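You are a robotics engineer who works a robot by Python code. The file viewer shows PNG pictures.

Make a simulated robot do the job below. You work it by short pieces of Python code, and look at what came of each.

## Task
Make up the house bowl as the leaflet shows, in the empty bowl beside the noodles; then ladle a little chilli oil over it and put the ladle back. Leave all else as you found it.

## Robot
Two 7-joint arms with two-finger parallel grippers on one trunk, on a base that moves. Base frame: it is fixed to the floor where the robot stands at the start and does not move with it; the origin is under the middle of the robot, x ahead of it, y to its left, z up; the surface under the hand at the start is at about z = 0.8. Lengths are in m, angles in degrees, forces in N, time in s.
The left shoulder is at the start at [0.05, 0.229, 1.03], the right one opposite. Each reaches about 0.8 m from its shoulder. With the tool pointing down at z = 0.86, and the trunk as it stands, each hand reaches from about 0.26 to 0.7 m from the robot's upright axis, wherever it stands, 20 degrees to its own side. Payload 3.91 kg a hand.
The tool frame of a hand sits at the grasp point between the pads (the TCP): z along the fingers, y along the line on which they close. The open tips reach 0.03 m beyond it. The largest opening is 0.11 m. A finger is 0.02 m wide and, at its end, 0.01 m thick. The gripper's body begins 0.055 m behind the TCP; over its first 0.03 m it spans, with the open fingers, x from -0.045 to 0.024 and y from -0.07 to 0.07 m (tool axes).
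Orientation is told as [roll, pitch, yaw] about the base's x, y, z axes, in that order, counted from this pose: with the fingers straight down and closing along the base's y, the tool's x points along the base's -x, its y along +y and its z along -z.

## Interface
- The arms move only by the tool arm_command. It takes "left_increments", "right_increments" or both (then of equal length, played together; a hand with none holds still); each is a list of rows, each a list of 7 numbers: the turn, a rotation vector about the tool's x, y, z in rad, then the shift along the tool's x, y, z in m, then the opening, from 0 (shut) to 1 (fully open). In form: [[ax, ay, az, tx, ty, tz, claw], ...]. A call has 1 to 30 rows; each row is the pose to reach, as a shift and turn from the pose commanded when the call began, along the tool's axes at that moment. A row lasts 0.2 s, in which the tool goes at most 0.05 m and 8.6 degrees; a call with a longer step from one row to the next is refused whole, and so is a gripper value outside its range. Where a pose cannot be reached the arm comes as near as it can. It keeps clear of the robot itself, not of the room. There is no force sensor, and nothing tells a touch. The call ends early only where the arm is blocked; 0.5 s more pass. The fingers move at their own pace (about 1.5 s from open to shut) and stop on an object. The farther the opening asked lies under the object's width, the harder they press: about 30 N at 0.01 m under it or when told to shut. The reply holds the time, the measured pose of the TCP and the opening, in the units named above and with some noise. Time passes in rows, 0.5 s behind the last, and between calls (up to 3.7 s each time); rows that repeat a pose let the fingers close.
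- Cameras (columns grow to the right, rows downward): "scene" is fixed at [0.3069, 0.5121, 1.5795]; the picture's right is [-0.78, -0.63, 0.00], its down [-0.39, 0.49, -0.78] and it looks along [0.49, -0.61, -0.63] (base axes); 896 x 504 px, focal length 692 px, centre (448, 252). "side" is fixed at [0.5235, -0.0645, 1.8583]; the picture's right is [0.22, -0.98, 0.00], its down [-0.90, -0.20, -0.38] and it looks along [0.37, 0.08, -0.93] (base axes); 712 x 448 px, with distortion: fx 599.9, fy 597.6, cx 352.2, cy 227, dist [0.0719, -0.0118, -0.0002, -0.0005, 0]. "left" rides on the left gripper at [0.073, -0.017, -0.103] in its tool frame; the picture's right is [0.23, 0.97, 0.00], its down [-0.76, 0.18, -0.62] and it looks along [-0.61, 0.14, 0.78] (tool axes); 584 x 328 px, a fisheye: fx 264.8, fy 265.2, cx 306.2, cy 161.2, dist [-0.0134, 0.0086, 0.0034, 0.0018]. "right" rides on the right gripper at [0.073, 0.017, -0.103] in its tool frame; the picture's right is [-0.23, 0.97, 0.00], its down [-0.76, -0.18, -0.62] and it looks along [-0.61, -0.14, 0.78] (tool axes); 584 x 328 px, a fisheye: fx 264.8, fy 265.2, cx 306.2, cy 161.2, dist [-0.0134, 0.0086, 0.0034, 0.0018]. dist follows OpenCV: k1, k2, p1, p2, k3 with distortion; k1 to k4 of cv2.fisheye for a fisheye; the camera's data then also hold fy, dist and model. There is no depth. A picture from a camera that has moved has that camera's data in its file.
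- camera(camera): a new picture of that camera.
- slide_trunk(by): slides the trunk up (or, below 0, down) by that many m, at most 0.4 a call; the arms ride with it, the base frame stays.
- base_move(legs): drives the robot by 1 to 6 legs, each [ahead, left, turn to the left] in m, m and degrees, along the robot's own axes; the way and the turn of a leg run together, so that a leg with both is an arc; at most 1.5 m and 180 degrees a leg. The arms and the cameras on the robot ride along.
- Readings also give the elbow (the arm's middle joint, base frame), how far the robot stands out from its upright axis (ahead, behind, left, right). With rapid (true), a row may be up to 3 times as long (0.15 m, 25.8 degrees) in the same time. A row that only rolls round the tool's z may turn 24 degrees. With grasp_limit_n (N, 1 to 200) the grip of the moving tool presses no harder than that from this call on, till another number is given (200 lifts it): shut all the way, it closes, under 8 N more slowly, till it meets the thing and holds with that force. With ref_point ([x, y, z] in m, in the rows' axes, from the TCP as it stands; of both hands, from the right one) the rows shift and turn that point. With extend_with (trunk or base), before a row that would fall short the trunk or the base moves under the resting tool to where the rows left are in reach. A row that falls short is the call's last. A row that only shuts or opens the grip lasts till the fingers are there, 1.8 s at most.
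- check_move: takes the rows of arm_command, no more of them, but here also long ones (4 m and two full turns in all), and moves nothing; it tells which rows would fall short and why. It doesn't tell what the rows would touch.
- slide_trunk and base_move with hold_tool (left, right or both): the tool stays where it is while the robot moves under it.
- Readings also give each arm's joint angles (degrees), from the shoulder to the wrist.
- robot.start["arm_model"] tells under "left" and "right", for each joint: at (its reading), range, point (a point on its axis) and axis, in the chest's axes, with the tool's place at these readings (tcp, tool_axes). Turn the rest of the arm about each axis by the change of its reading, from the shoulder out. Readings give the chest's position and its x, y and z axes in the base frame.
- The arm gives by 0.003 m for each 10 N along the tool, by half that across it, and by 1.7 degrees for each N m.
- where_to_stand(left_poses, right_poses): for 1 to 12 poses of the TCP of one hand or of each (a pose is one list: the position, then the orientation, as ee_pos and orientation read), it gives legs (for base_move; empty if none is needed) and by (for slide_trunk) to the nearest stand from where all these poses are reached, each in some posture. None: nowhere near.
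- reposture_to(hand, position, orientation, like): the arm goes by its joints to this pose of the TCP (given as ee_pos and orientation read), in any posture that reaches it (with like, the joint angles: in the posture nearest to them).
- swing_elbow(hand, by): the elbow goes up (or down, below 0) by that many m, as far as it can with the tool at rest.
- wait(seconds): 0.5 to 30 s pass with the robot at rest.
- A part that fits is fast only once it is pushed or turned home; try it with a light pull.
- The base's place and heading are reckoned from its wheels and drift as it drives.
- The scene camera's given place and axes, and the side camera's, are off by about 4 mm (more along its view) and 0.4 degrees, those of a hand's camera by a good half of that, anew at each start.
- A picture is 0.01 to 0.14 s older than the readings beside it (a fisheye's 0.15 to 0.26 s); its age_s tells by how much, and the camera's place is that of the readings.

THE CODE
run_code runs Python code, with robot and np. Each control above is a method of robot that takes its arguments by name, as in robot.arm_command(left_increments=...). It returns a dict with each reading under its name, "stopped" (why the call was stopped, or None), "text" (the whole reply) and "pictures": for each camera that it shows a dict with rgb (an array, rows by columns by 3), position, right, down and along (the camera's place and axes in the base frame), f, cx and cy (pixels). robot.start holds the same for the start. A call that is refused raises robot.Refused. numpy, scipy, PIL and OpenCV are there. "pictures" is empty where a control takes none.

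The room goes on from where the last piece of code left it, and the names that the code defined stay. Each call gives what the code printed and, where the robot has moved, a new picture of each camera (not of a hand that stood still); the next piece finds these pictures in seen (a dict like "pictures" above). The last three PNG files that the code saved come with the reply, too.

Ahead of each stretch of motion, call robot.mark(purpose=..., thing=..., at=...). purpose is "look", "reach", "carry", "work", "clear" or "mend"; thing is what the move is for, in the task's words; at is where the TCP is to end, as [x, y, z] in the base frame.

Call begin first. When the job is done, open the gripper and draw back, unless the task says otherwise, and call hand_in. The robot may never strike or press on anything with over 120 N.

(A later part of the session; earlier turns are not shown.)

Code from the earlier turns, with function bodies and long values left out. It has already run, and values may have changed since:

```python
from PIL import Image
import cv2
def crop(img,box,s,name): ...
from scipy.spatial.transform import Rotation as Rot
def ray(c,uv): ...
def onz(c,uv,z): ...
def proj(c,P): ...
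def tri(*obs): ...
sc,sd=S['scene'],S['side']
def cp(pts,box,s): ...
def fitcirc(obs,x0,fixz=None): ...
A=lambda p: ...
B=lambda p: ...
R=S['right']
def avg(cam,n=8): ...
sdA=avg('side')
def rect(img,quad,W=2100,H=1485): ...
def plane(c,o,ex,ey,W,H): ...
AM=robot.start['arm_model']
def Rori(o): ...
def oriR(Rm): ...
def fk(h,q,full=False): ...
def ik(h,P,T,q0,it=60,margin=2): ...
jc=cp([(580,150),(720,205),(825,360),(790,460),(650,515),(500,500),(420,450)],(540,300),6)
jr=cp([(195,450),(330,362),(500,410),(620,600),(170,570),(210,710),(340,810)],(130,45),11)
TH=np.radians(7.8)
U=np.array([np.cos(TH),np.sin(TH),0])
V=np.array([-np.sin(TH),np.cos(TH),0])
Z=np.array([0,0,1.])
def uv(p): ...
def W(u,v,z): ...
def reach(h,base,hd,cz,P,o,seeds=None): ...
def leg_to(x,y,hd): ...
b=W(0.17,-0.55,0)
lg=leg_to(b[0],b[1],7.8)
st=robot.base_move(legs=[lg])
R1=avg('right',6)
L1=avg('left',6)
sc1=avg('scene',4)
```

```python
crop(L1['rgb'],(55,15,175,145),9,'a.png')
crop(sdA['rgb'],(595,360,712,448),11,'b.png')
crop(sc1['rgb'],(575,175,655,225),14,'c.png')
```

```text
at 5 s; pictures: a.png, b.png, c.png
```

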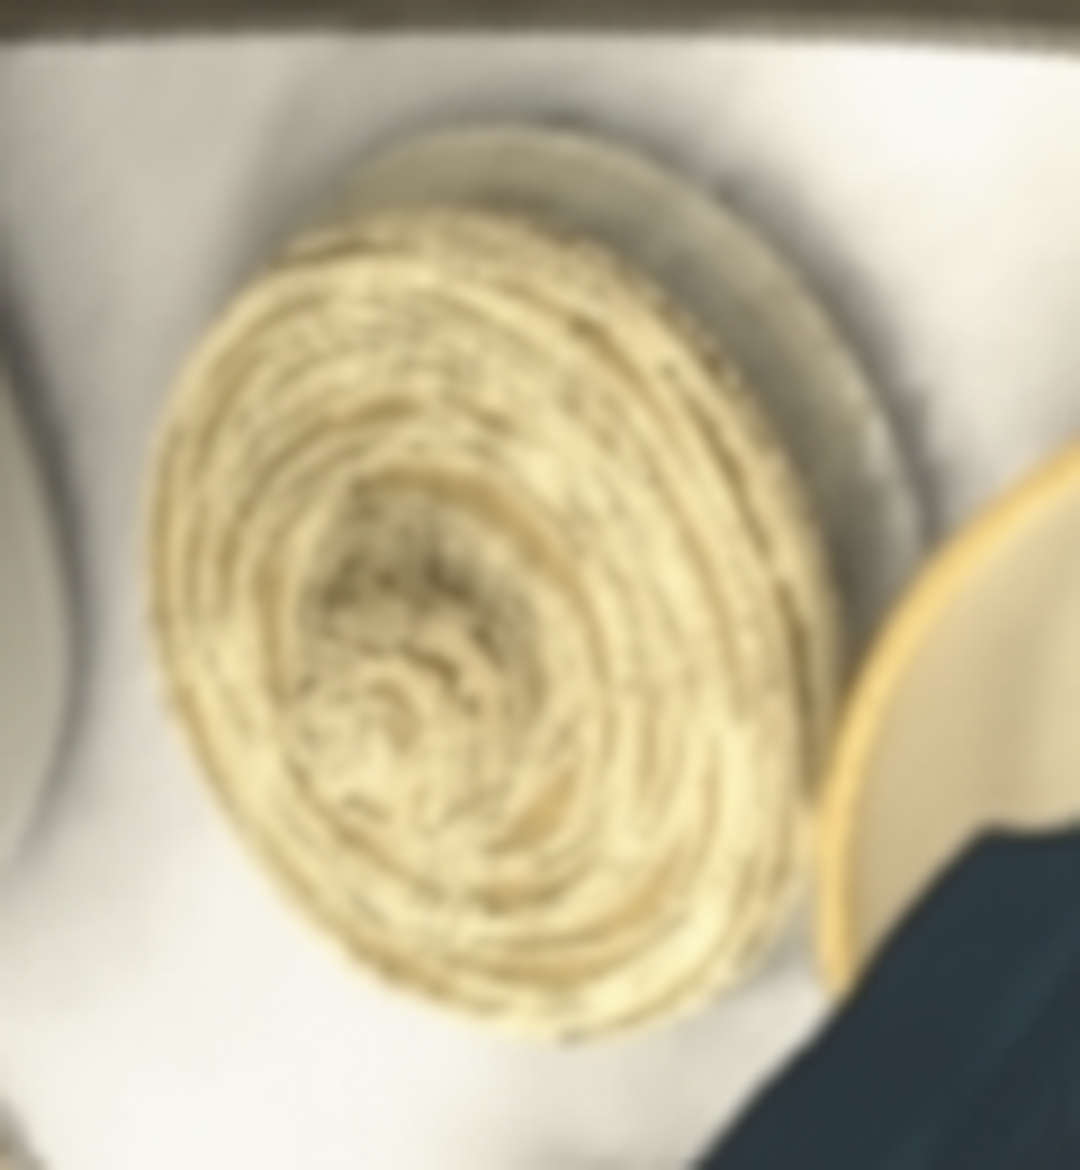

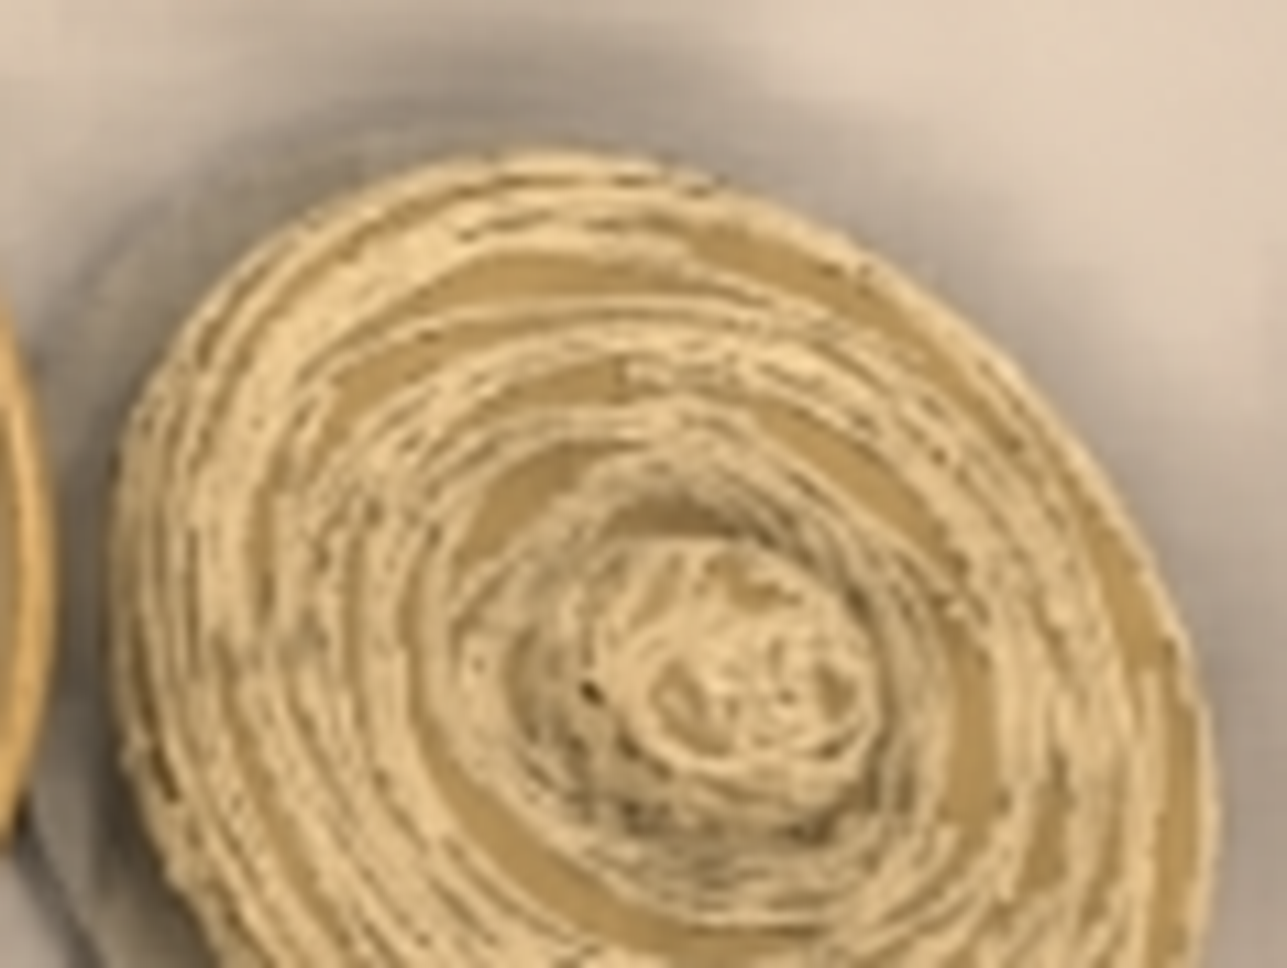

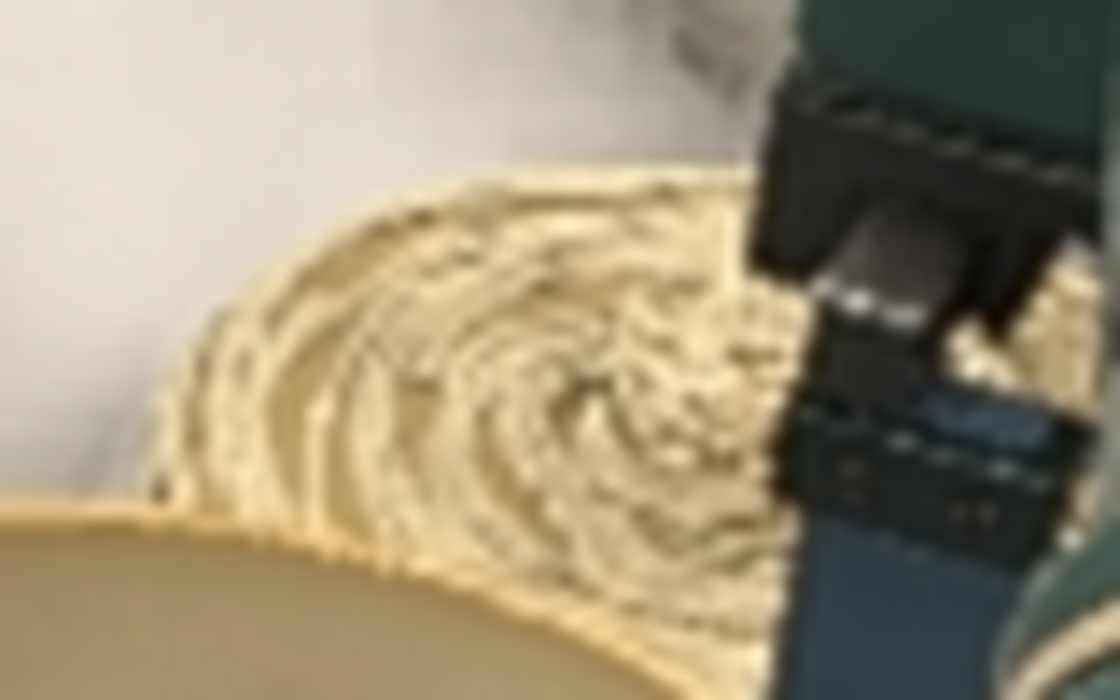

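```python
def ortho(c,cu,cv_,half,z,n=500,grid=0):
    a=np.linspace(-half,half,n); Aa,Bb=np.meshgrid(a,a)
    P=(cu-Bb.reshape(-1,1))*U+(cv_-Aa.reshape(-1,1))*V+z*Z
    q=proj(c,P).astype(np.float32)
    im=cv2.remap(c['rgb'],q[:,0].reshape(n,n),q[:,1].reshape(n,n),cv2.INTER_CUBIC)
    if grid:
        o=im.copy()
        for g in np.arange(np.ceil((cu-half)/grid)*grid,cu+half,grid):
            r=int(round((cu+half-g)/(2*half)*(n-1))); cv2.line(o,(0,r),(n,r),(0,0,255),1); cv2.putText(im,'%.2f'%g,(2,r-2),0,0.45,(0,0,255),1); cv2.putText(o,'%.2f'%g,(2,r-2),0,0.45,(0,0,255),1)
        for g in np.arange(np.ceil((cv_-half)/grid)*grid,cv_+half,grid):
            r=int(round((cv_+half-g)/(2*half)*(n-1))); cv2.line(o,(r,0),(r,n),(0,0,255),1); cv2.putText(im,'%.2f'%g,(r+2,12),0,0.45,(0,0,255),1); cv2.putText(o,'%.2f'%g,(r+2,12),0,0.45,(0,0,255),1)
        im=cv2.addWeighted(im,0.7,o,0.3,0)
    return im
rows=[]
for z in (0.83,0.855):
    rows.append(np.hstack([ortho(c,0.63,-0.61,0.09,z,420,0.03) for c in (sdA,L1,R1,sc1)]))
Image.fromarray(np.vstack(rows)).save('a.png')
# bowl rim from the two hand cameras
rows=[np.hstack([ortho(c,0.64,-0.41,0.11,0.881,420,0.03) for c in (sdA,L1,R1,sc1)])]
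Image.fromarray(np.vstack(rows)).save('b.png')
```

```text
at 5 s; pictures: a.png, b.png
```

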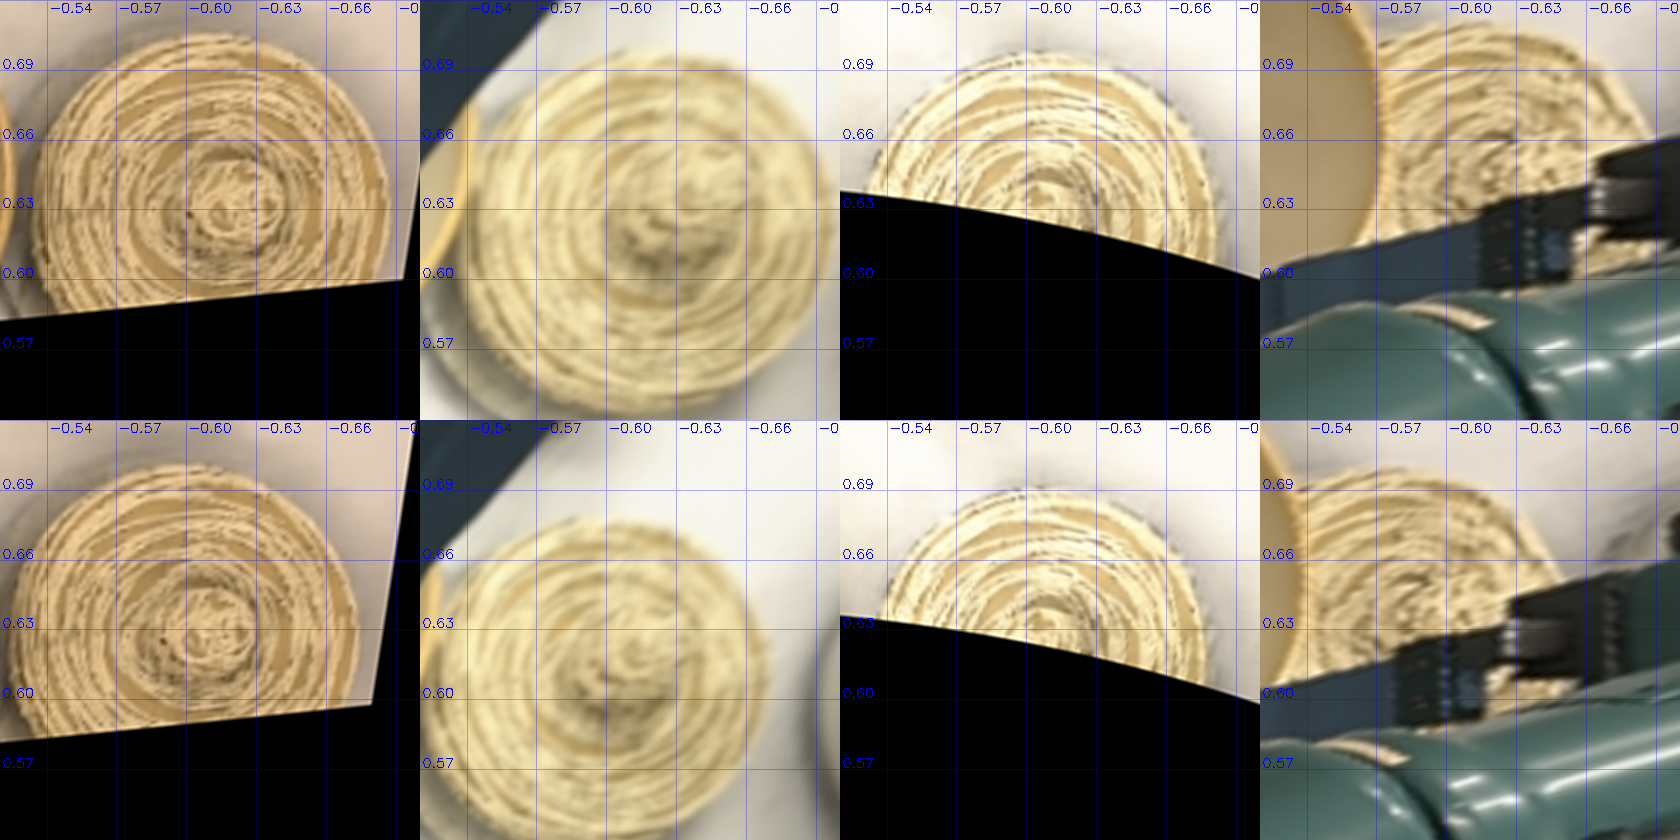

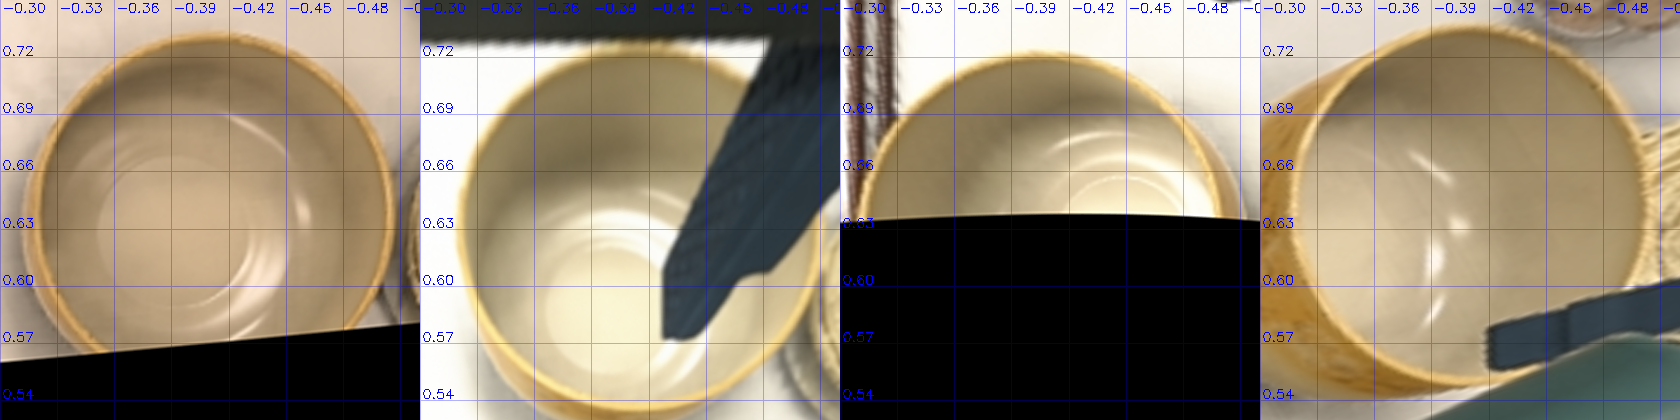

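```python
Image.fromarray(ortho(R1,0.62,-1.16,0.14,0.805,900,0.02)).save('a.png')
for (bu,bv,hd) in [(0.23,-0.60,20),(0.25,-0.60,18)]:
    b=W(bu,bv,0); print(bu,bv,hd,b)
    for n,P,yaw in [('bowlfar',W(.69,-.41,.86),-90),('bowlfar',W(.69,-.41,.86),-180),('pork',W(.64,-.36,.86),0),('pork3',W(.586,-.375,.86),0),('bowlhi',W(.64,-.41,1.0),0),('tray',W(.58,-1.10,.825),-90),('trayfar',W(.68,-1.25,.825),-90),('trayfar',W(.68,-1.25,.825),-30),('trayhi',W(.62,-1.15,1.03),-90),('mid',W(.62,-.85,1.05),-45)]:
        q,e=reach('right',b,hd,1.13,P,[0,0,yaw+7.8]); print('  ',n,yaw,q.round(0),round(e,3))
    q,e=reach('left',b,hd,1.13,W(.62,-.608,.865),[0,0,0]); print('  L',q.round(0),round(e,3))
```

```text
0.23 -0.6 20 [ 0.3093 -0.5632  0.    ]
   bowlfar -90 [ 85.  -6. -99.  60. -90.  80. -11.] 0.0
   bowlfar -180 [ 135.   -8. -145.  106.  -94.   17. -170.] 0.388
   pork 0 [ 83. -15. -97.  56. -92.  82. -96.] 0.0
   pork3 0 [ 84. -11. -99.  73. -93.  81. -83.] 0.0
   bowlhi 0 [ 98.  -4. -89.  73. -83.  93. -91.] 0.0
   tray -90 [  84.  110. -108.  106.  -95.   67.  -81.] 0.0
   trayfar -90 [  81.   85. -109.   48.  -71.   69. -117.] 0.0
   trayfar -30 [   4.   85.  -20.   55.  -87.   73. -170.] 0.015
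   trayhi -90 [102. 104. -82.  91. -93. 109. -91.] 0.0
   mid -45 [104.  79. -82. 126. -75. 106. -74.] 0.0
  L [ 82.  -0. -95.  89.  82. -85.  69.] 0.0
0.25 -0.6 18 [ 0.3291 -0.5605  0.    ]
   bowlfar -90 [  86.   -8. -100.   62.  -90.   80.   -9.] 0.0
   bowlfar -180 [ 134.   -3. -145.  108.  -92.   26. -170.] 0.446
   pork 0 [ 84. -18. -98.  58. -92.  82. -93.] 0.0
   pork3 0 [ 85. -14. -99.  74. -93.  81. -81.] 0.0
   bowlhi 0 [ 98.  -6. -89.  75. -82.  93. -88.] 0.0
   tray -90 [  84.  110. -108.  108.  -96.   67.  -81.] 0.0
   trayfar -90 [  81.   86. -107.   53.  -74.   69. -115.] 0.0
   trayfar -30 [   1.   83.  -14.   58.  -90.   75. -170.] 0.011
   trayhi -90 [101. 104. -81.  94. -91. 109. -91.] 0.0
   mid -45 [104.  78. -81. 128. -73. 106. -72.] 0.0
  L [ 82.   3. -95.  95.  81. -85.  75.] 0.0
at 5 s; pictures: a.png
```

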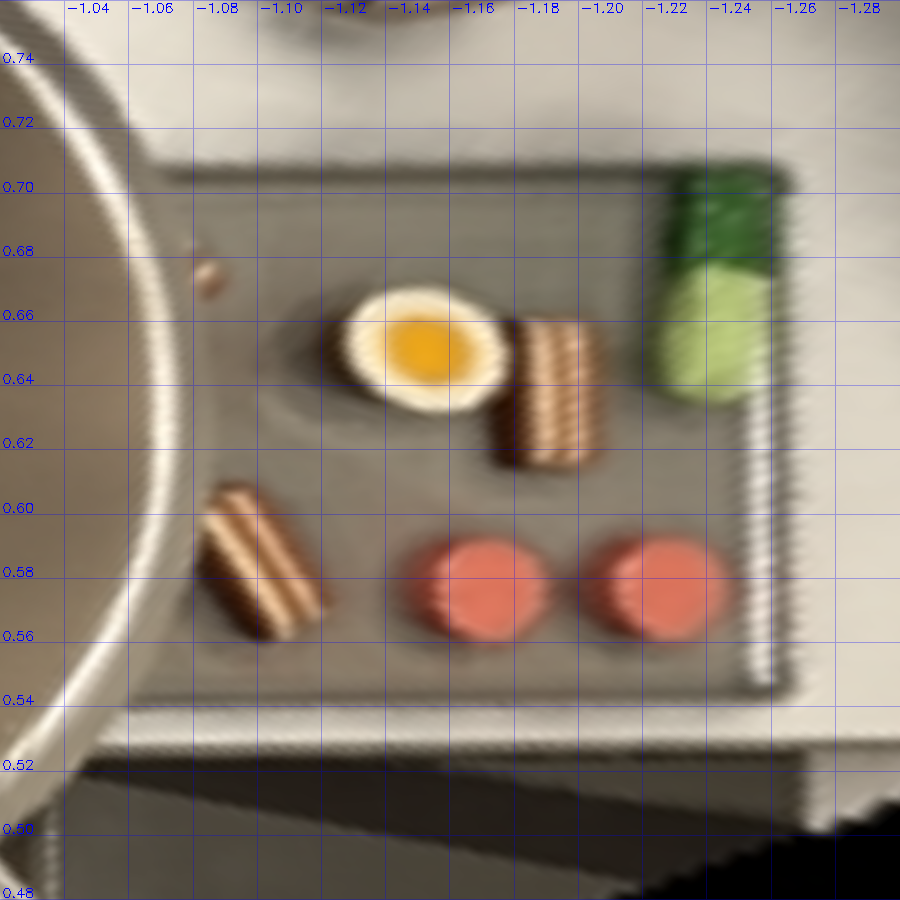

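```python
robot.mark(purpose='reach',thing='noodles',at=[0.697,-0.518,0.87])
st=robot.slide_trunk(by=0.10)
b=W(0.23,-0.60,0); lg=leg_to(b[0],b[1],20); print(lg)
st=robot.base_move(legs=[lg]); print(st['text'])
```

```text
[0.05406833114250125, -0.052981345856145126, 11.6]
time_s: 8.6
left_ee_pos: [0.5659, -0.236, 1.1372]
left_orientation: [0.0, 0.0, 19.9]
left_opening: 0.1099
left_joint angles: [106.0, 52.4, -69.2, 114.5, 114.8, -115.3, 69.6]
left_elbow: [0.3803, -0.0425, 1.1928]
right_ee_pos: [0.81, -0.4695, 1.1959]
right_orientation: [-0.1, 0.0, 19.9]
right_opening: 0.1099
right_joint angles: [113.6, 14.8, -78.6, 62.9, -76.1, 115.2, -126.5]
right_elbow: [0.7131, -0.7223, 1.2547]
trunk travel left (down, up): [-0.348, 0.155]
robot x, y, heading: [0.305, -0.5601, 20.1]
stands out: [0.551, 0.295, 0.531, 0.358]
chest position: [0.3071, -0.5622, 1.1274]
chest axes: [[0.9402, 0.3407, -0.0003], [-0.3407, 0.9402, 0.0001], [0.0003, 0.0, 1.0]]
at 9 s; pictures: scene, right, left, side
```

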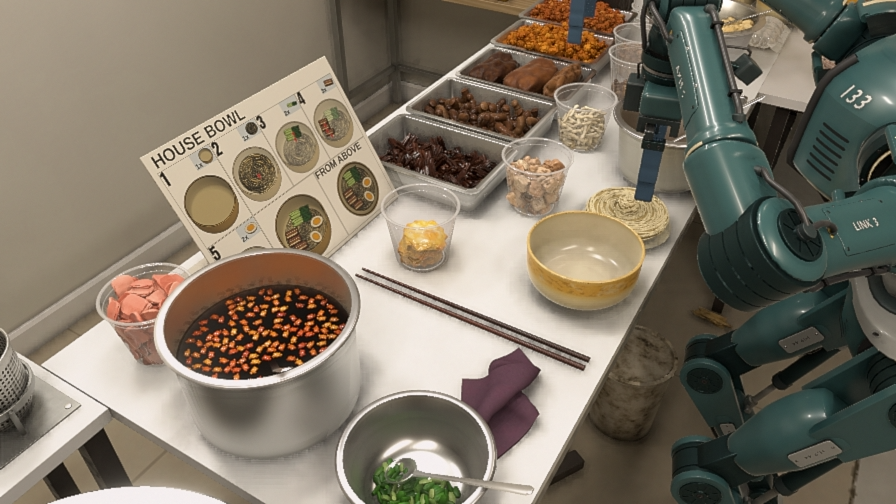

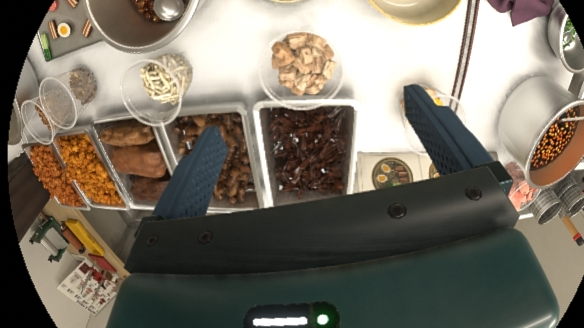

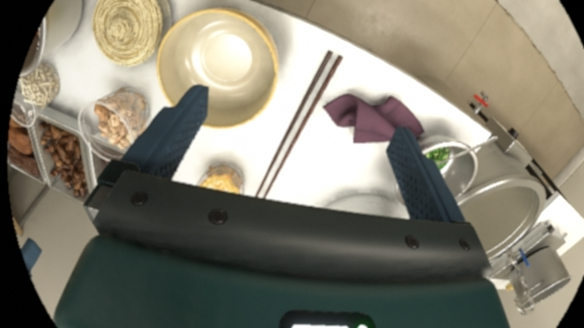

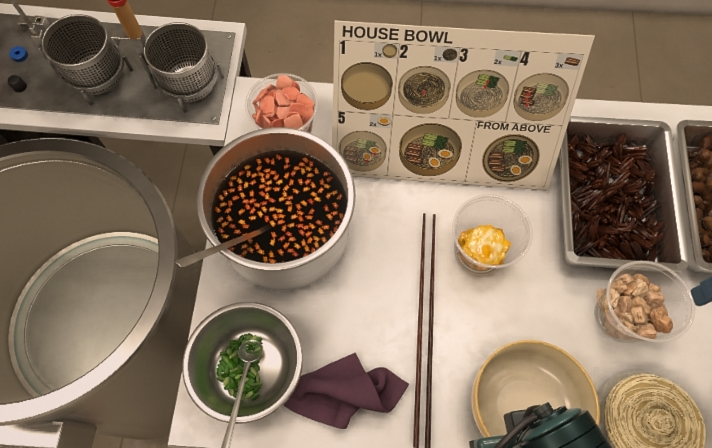

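```python
from scipy.spatial.transform import Slerp
def avg(cam,n=6):
    ps=[robot.camera(camera=cam)['pictures'][cam] for _ in range(n)]
    c=dict(ps[-1]); c['rgb']=np.mean([p['rgb'].astype(float) for p in ps],0).round().astype(np.uint8)
    for k in ('position','right','down','along'): c[k]=np.mean([p[k] for p in ps],0)
    return c
L2=avg('left'); R2=avg('right'); sc2=avg('scene')
CMD={}
def sync(h=None):
    for k in ([h] if h else ['left','right']):
        g=CMD[k][2] if k in CMD else 1.0
        CMD[k]=[np.array(st[k+'_ee_pos'],float),Rori(st[k+'_orientation']),g]
sync()
def Y(yaw): return Rori([0,0,yaw+7.8])     # fingers down, yaw counted from the table's axes
def dense(h,wps,win):
    P0,R0,g0=CMD[h]; X=[np.r_[0,0,0,0,0,0,g0]]; T=[0.]; Pp,Rp,gp=P0,R0,g0
    for w in wps:
        P=np.array(w[0],float); Rm=Rp if w[1] is None else w[1]; g=gp if w[2] is None else w[2]; v=w[3] if len(w)>3 else 0.045
        ang=np.degrees(Rot.from_matrix(Rp.T@Rm).magnitude()); d=np.linalg.norm(P-Pp)
        dur=max(d/v,ang/(w[4] if len(w)>4 else 7.8),abs(g-gp)/0.16,0.02); n=max(2,int(dur*10))
        sl=Slerp([0,1],Rot.from_matrix([Rp,Rm])); t0=T[-1]
        for s in np.linspace(0,1,n+1)[1:]:
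            rv=Rot.from_matrix(R0.T@sl(s).as_matrix()).as_rotvec()
            nr=np.linalg.norm(rv)
            if nr>1e-6:
                alt=rv*(1-2*np.pi/nr)
                if np.linalg.norm(alt-X[-1][:3])<np.linalg.norm(rv-X[-1][:3]): rv=alt
            X.append(np.r_[rv,R0.T@(Pp+(P-Pp)*s-P0),gp+(g-gp)*s]); T.append(t0+dur*s)
        Pp,Rp,gp=P,Rm,g
    X=np.array(X);T=np.array(T)
    def f(t):
        ts=t-np.linspace(0,win,21)
        return np.array([np.interp(ts,T,X[:,j]).mean() for j in range(7)])
    return f,T[-1]+win,[Pp,Rp,gp]
def plan(left=None,right=None,win=1.5):
    D={h:dense(h,w,win) for h,w in (('left',left),('right',right)) if w}
    n=int(np.ceil(max(d[1] for d in D.values())-1e-6))
    rows={h:[[float(x) for x in d[0](d[1]*(i+1)/n)] for i in range(n)] for h,d in D.items()}
    for r in rows.values():
        for x in r: x[6]=min(1.,max(0.,x[6]))
    return rows,{h:d[2] for h,d in D.items()}
def show():
    for h in ('left','right'):
        p=np.array(st[h+'_ee_pos']); print(h,'uvz',uv(p),'ori',st[h+'_orientation'],'open',st[h+'_opening'],'err',((p-CMD[h][0])*1000).round(1),'q',st[h+'_joint angles'],'elbow',uv(st[h+'_elbow']).round(3))
    print('t',st['time_s'],'stopped',st['stopped'],'chest',st['chest position'])
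def check(**k):
    rows,_=plan(**k); print({h:len(r) for h,r in rows.items()})
    print(robot.check_move(**{h+'_increments':r for h,r in rows.items()})['text'])
def go(left=None,right=None,win=1.5,**kw):
    global st
    rows,end=plan(left,right,win)
    st=robot.arm_command(**{h+'_increments':r for h,r in rows.items()},**kw)
    for h in end: CMD[h]=end[h]
    if st['stopped']: print(st['text'])
    show()
def grip(h,opening,**kw):
    global st
    g=float(opening/0.11); st=robot.arm_command(**{h+'_increments':[[0,0,0,0,0,0,g]]},**kw); CMD[h][2]=g; show()
lw=[(W(0.605,-0.58,0.99),Y(-5),0.65),(W(0.618,-0.607,0.935),Y(-8),0.6)]
rw=[(W(0.68,-0.85,1.11),Y(-30),1.0),(W(0.62,-1.04,1.05),Y(-60),1.0)]
check(left=lw,right=rw)
```

```text
{'left': 13, 'right': 13}
every row is in reach
at 9 s; pictures: scene, side
```

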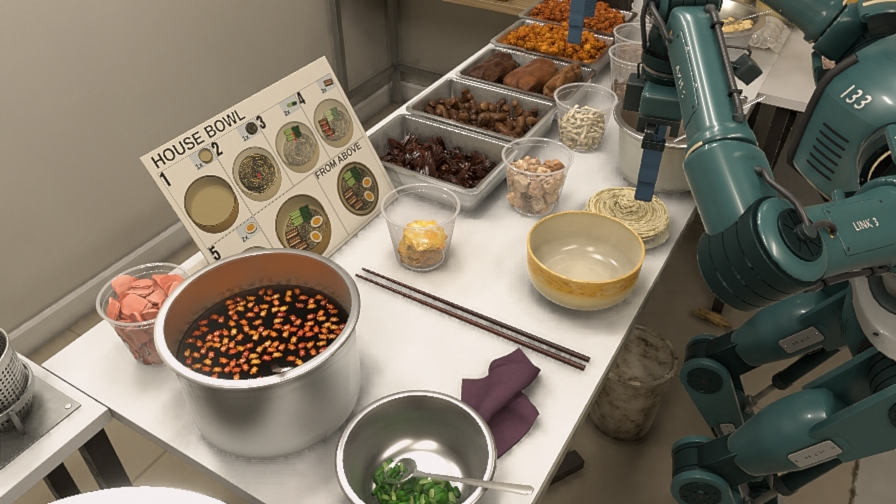

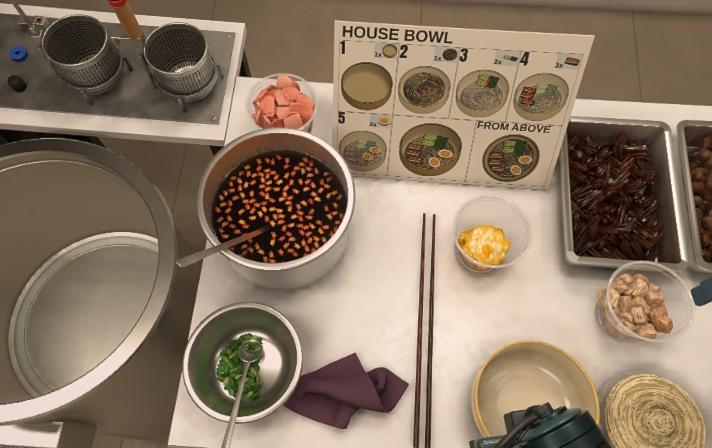

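```python
robot.mark(purpose='reach',thing='noodles',at=[float(x) for x in W(0.618,-0.607,0.87)])
go(left=lw,right=rw)
L3=avg('left'); R3=avg('right')
crop(L3['rgb'],(150,0,450,200),4,'a.png')
Image.fromarray(ortho(R3,0.62,-1.14,0.14,0.805,1100,0.02)).save('b.png')
```

```text
left uvz [ 0.618  -0.6108  0.9319] ori [0.0, 0.1, -0.1] open 0.066 err [ 0.5 -3.8 -3.1] q [94.8, -0.6, -97.1, 90.2, 94.9, -83.0, 70.1] elbow [ 0.537 -0.32   1.157]
right uvz [ 0.6211 -1.0395  1.0522] ori [0.2, 0.1, -52.4] open 0.1099 err [1.  0.6 2.2] q [124.0, 100.7, -98.6, 108.9, -87.4, 115.3, -98.4] elbow [ 0.362 -1.122  1.11 ]
t 11.7 stopped None chest [0.3073, -0.562, 1.1342]
at 12 s; pictures: scene, right, left, side, a.png, b.png
```

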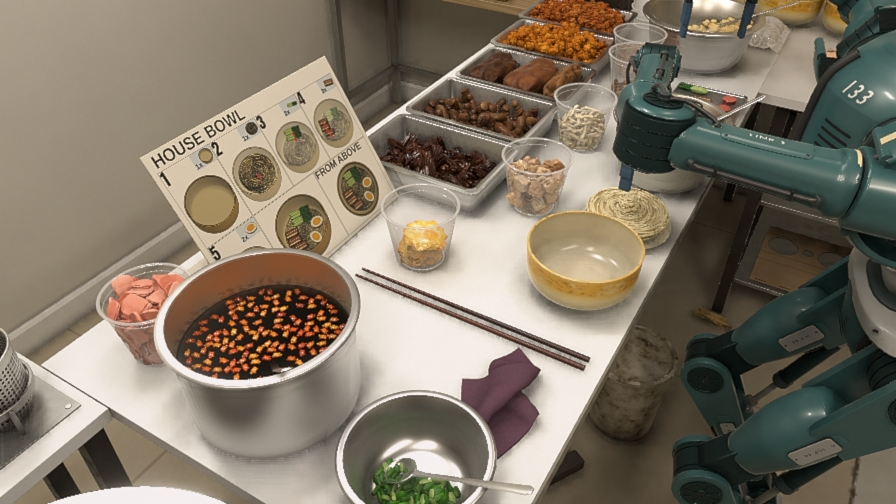

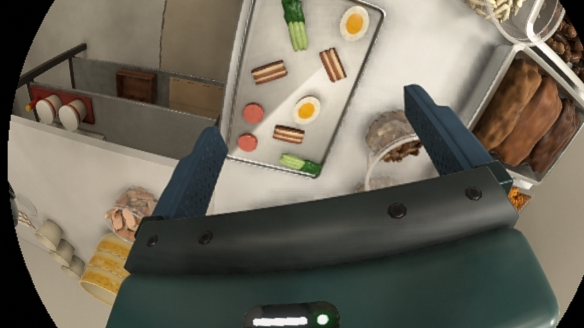

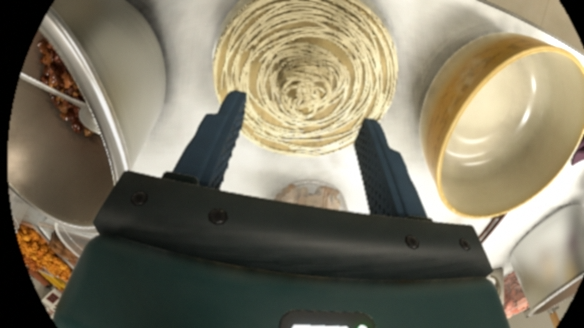

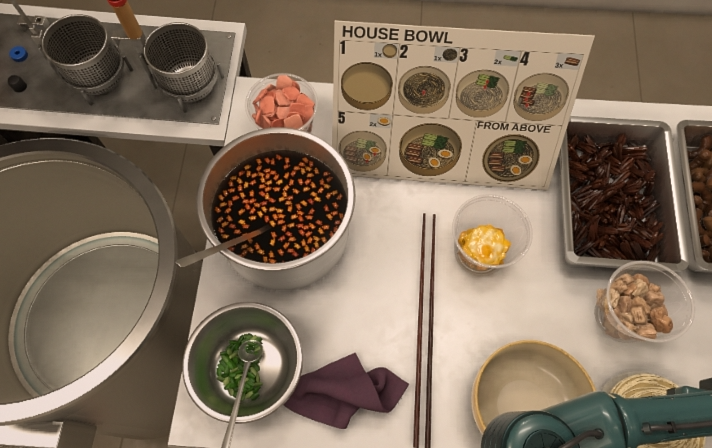

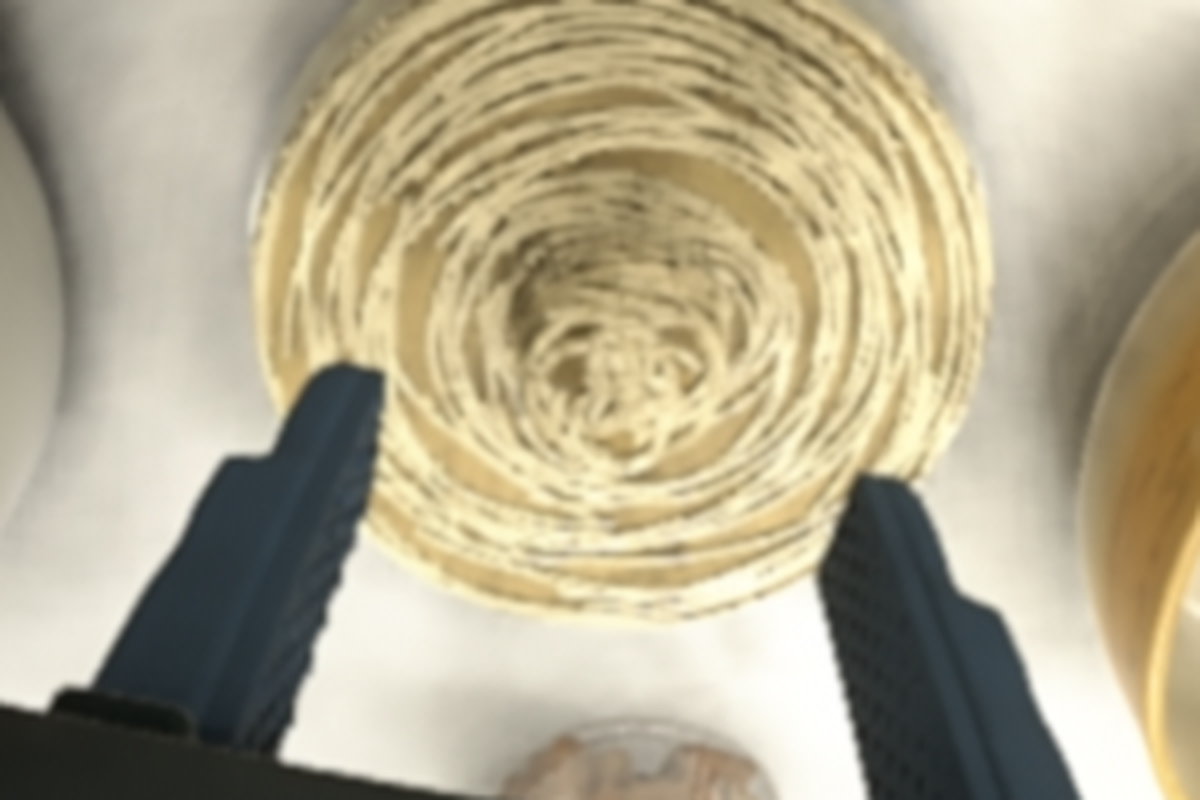

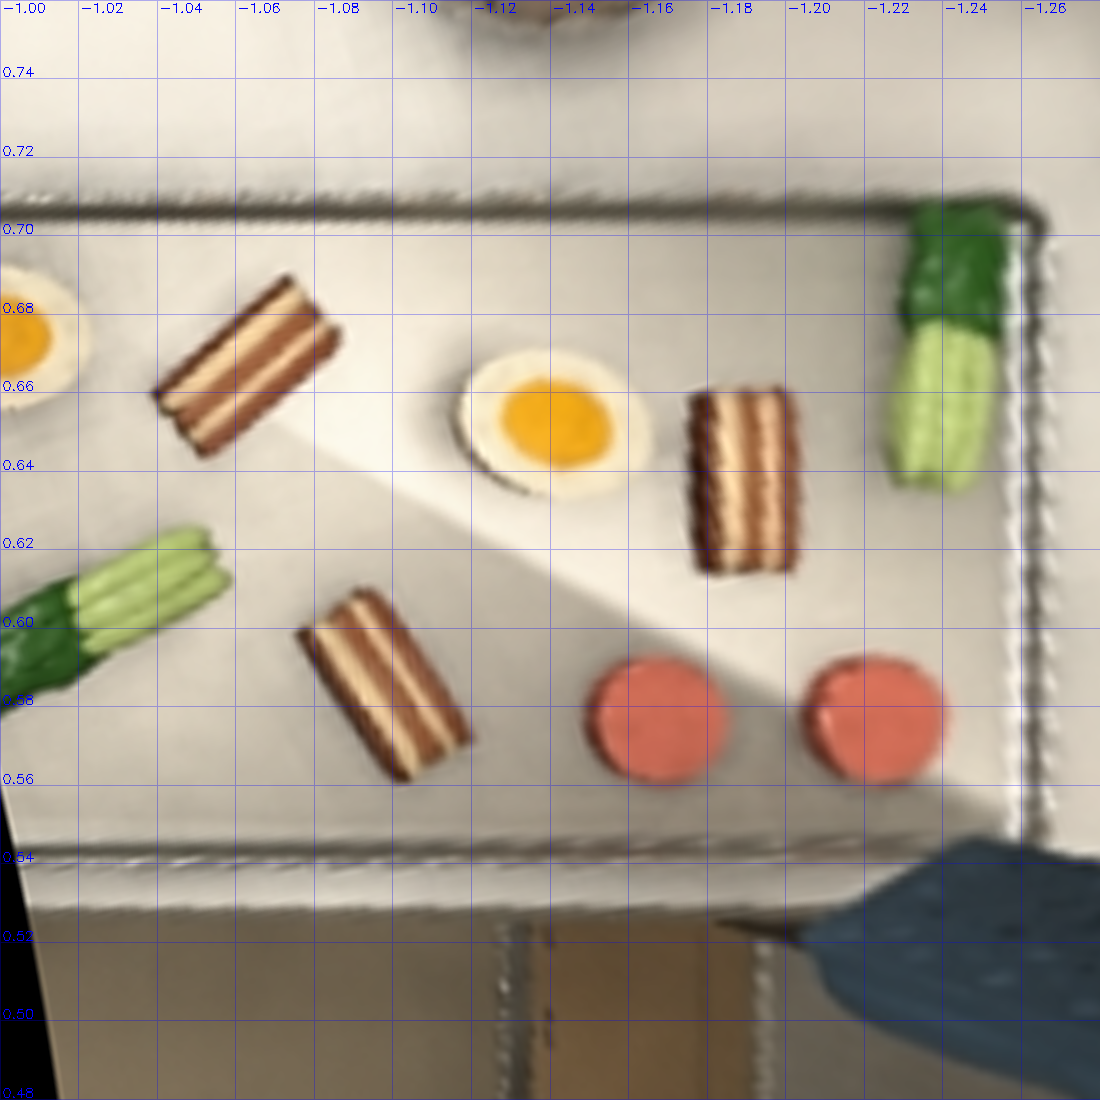

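```python
r=[robot.camera(camera='left') for _ in range(5)]
print(r[0].keys()); 
for x in r: print(x.get('left_ee_pos'),x.get('time_s'),x['pictures']['left']['position'],x['pictures']['left']['along'])
rows=[]
for z in (0.835,0.855):
    rows.append(np.hstack([ortho(c,0.62,-0.61,0.085,z,420,0.02) for c in (L3,L2,L1,R1)]))
Image.fromarray(np.vstack(rows)).save('a.png')
crop(sc2['rgb'],(575,175,685,260),12,'b.png')
```

```text
dict_keys(['stopped', 'text', 'taken', 'pictures'])
None None [ 0.6217 -0.5368  1.0329] [ 0.6051  0.1417 -0.7834]
None None [ 0.6217 -0.5368  1.0329] [ 0.6051  0.1417 -0.7834]
None None [ 0.6217 -0.5368  1.0329] [ 0.6051  0.1417 -0.7834]
None None [ 0.6217 -0.5368  1.0329] [ 0.6051  0.1417 -0.7834]
None None [ 0.6217 -0.5368  1.0329] [ 0.6051  0.1417 -0.7834]
at 12 s; pictures: a.png, b.png
```

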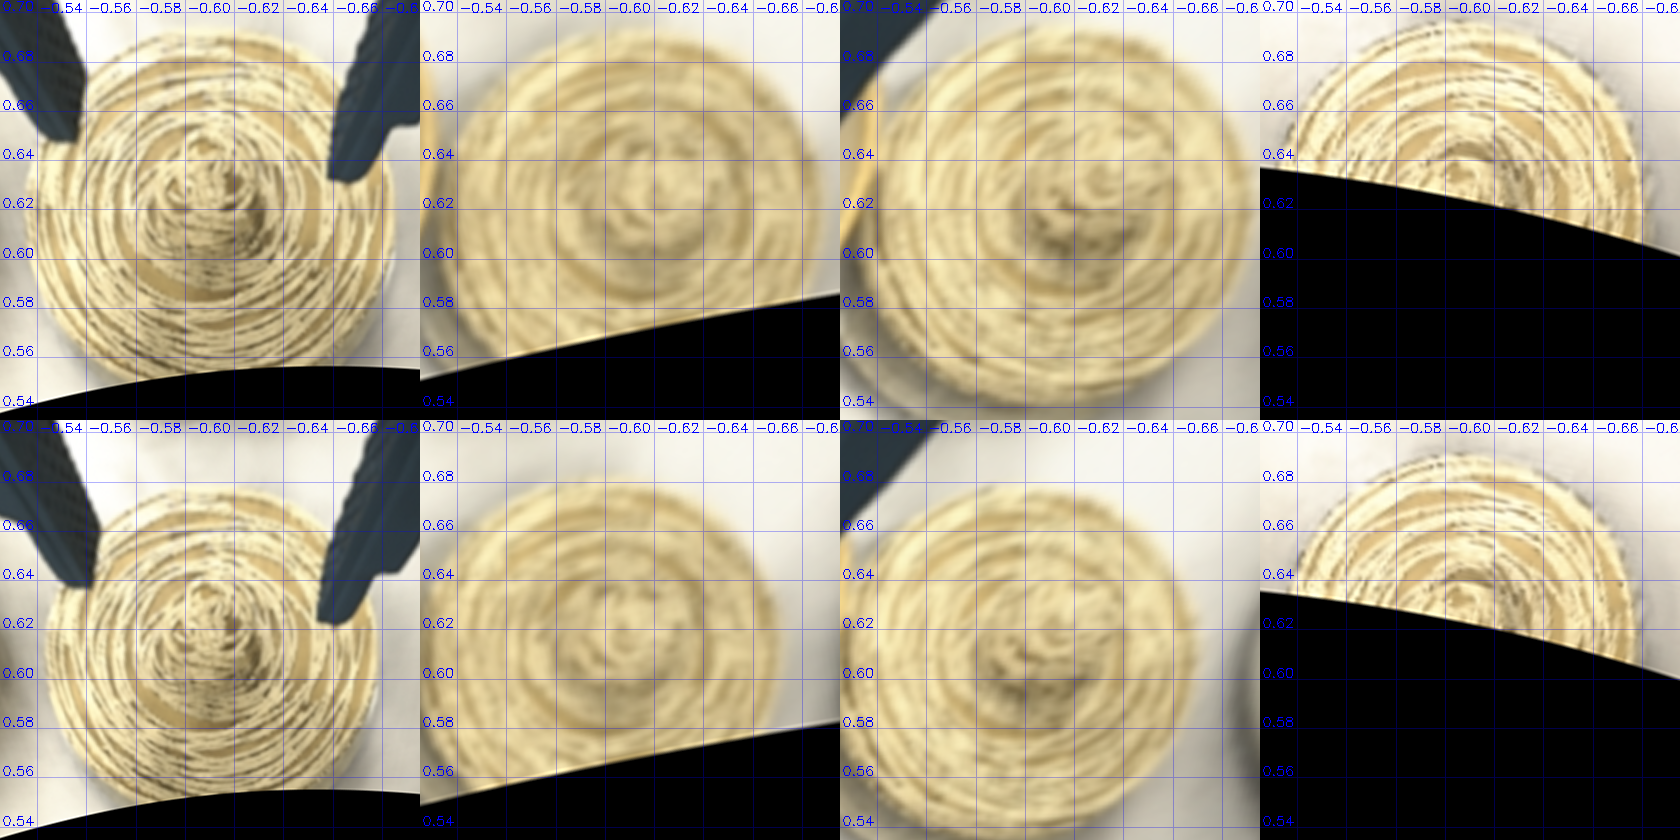

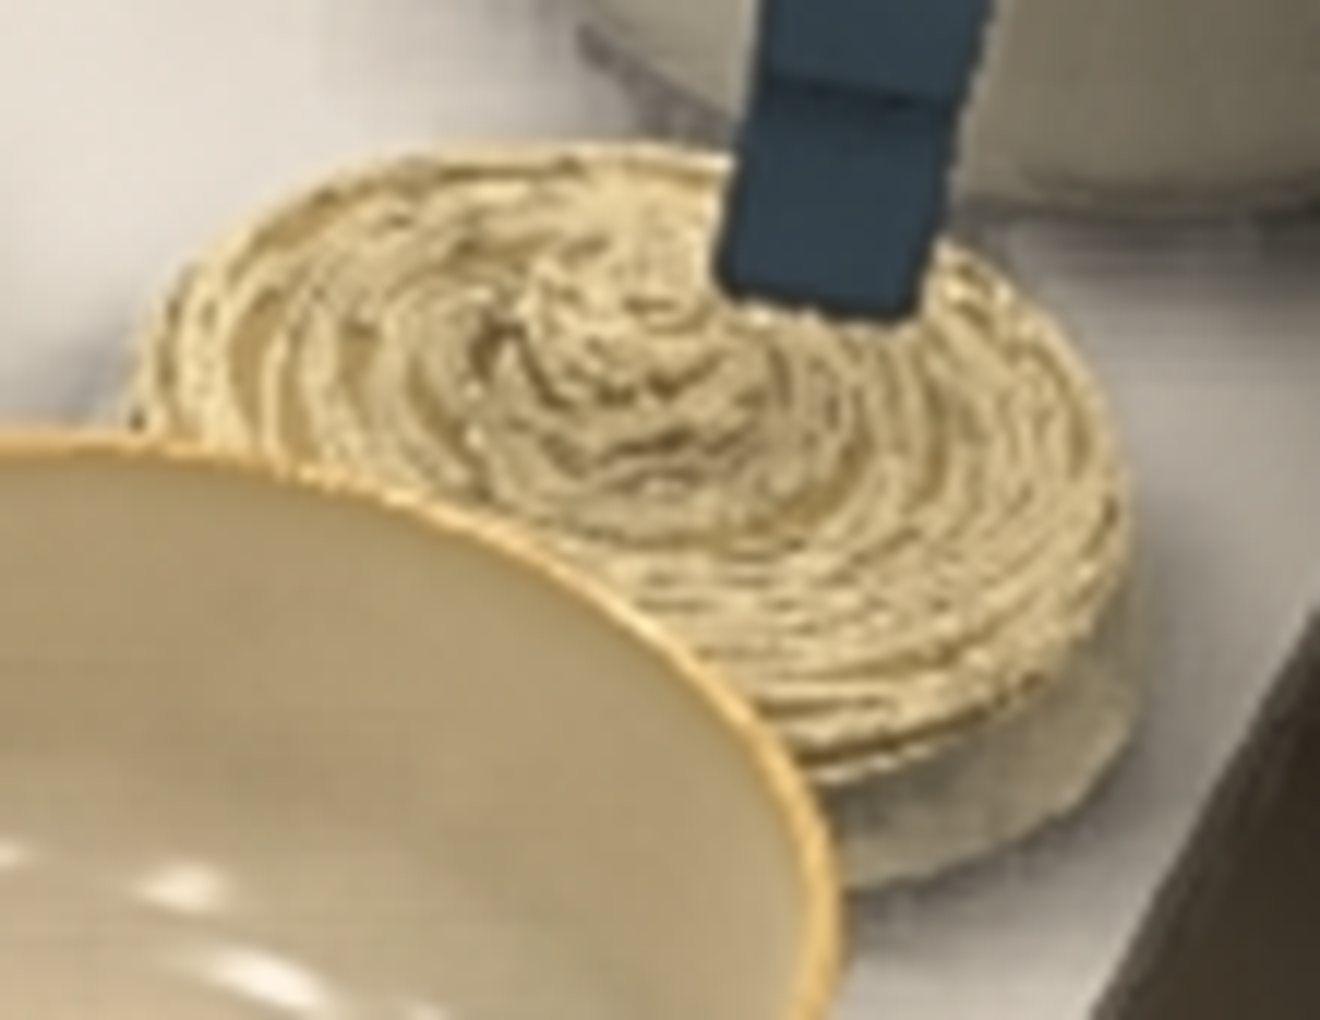

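```python
def tipviz(h,c,name,box,s):
    P=np.array(st[h+'_ee_pos']);Rm=Rori(st[h+'_orientation']);o=st[h+'_opening']
    im=np.array(Image.fromarray(c['rgb']).crop(box).resize((int((box[2]-box[0])*s),int((box[3]-box[1])*s)),Image.BICUBIC))
    for sg in (-1,1):
        for pts in ([(.01,0,-.04),(.01,0,.03),(-.01,0,.03),(-.01,0,-.04)],[(.01,0,.03),(.01,.01,.03),(.01,.01,.01)]):
            q=[]
            for a,b in zip(pts[:-1],pts[1:]):
                for t in np.linspace(0,1,10):
                    x=np.array(a)*(1-t)+np.array(b)*t; q.append(P+Rm@np.array([x[0],sg*(o/2+x[1]),x[2]]))
            q=(proj(c,q)-box[:2]+0.5)*s-0.5
            cv2.polylines(im,[q.round().astype(np.int32)],False,(255,0,0),1)
    Image.fromarray(im).save(name)
tipviz('left',L3,'a.png',(170,70,430,210),5); tipviz('right',R3,'b.png',(150,70,500,220),4)
def hp(im):
    g=cv2.cvtColor(im,cv2.COLOR_RGB2GRAY).astype(np.float32); return cv2.GaussianBlur(g,(0,0),2.5)-cv2.GaussianBlur(g,(0,0),10)
n=400;half=0.085;yy,xx=np.mgrid[:n,:n];rr=np.hypot(xx-n/2,yy-n/2)*2*half/n
ref=hp(ortho(sdA,0.628,-0.61,half,0.835,n))
for z in np.arange(0.825,0.848,0.002):
    a=hp(ortho(L3,0.619,-0.609,half,z,n)); m=((rr>0.028)&(rr<0.066)&(yy<270)&~((np.abs(xx-200)>100)&(yy<175))).astype(np.float32)
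    t=a[25:-25,25:-25]; mm=m[25:-25,25:-25]
    res=cv2.matchTemplate(ref,t,cv2.TM_CCORR_NORMED,mask=mm); _,mx,_,loc=cv2.minMaxLoc(res); print(round(z,3),round(mx,3),loc)
```

```text
0.825 0.178 (36, 40)
0.827 0.195 (35, 37)
0.829 0.229 (32, 35)
0.831 0.308 (29, 32)
0.833 0.436 (27, 30)
0.835 0.585 (27, 27)
0.837 0.711 (26, 24)
0.839 0.777 (26, 22)
0.841 0.752 (26, 19)
0.843 0.644 (26, 16)
0.845 0.504 (25, 13)
0.847 0.379 (23, 10)
at 12 s; pictures: a.png, b.png
```

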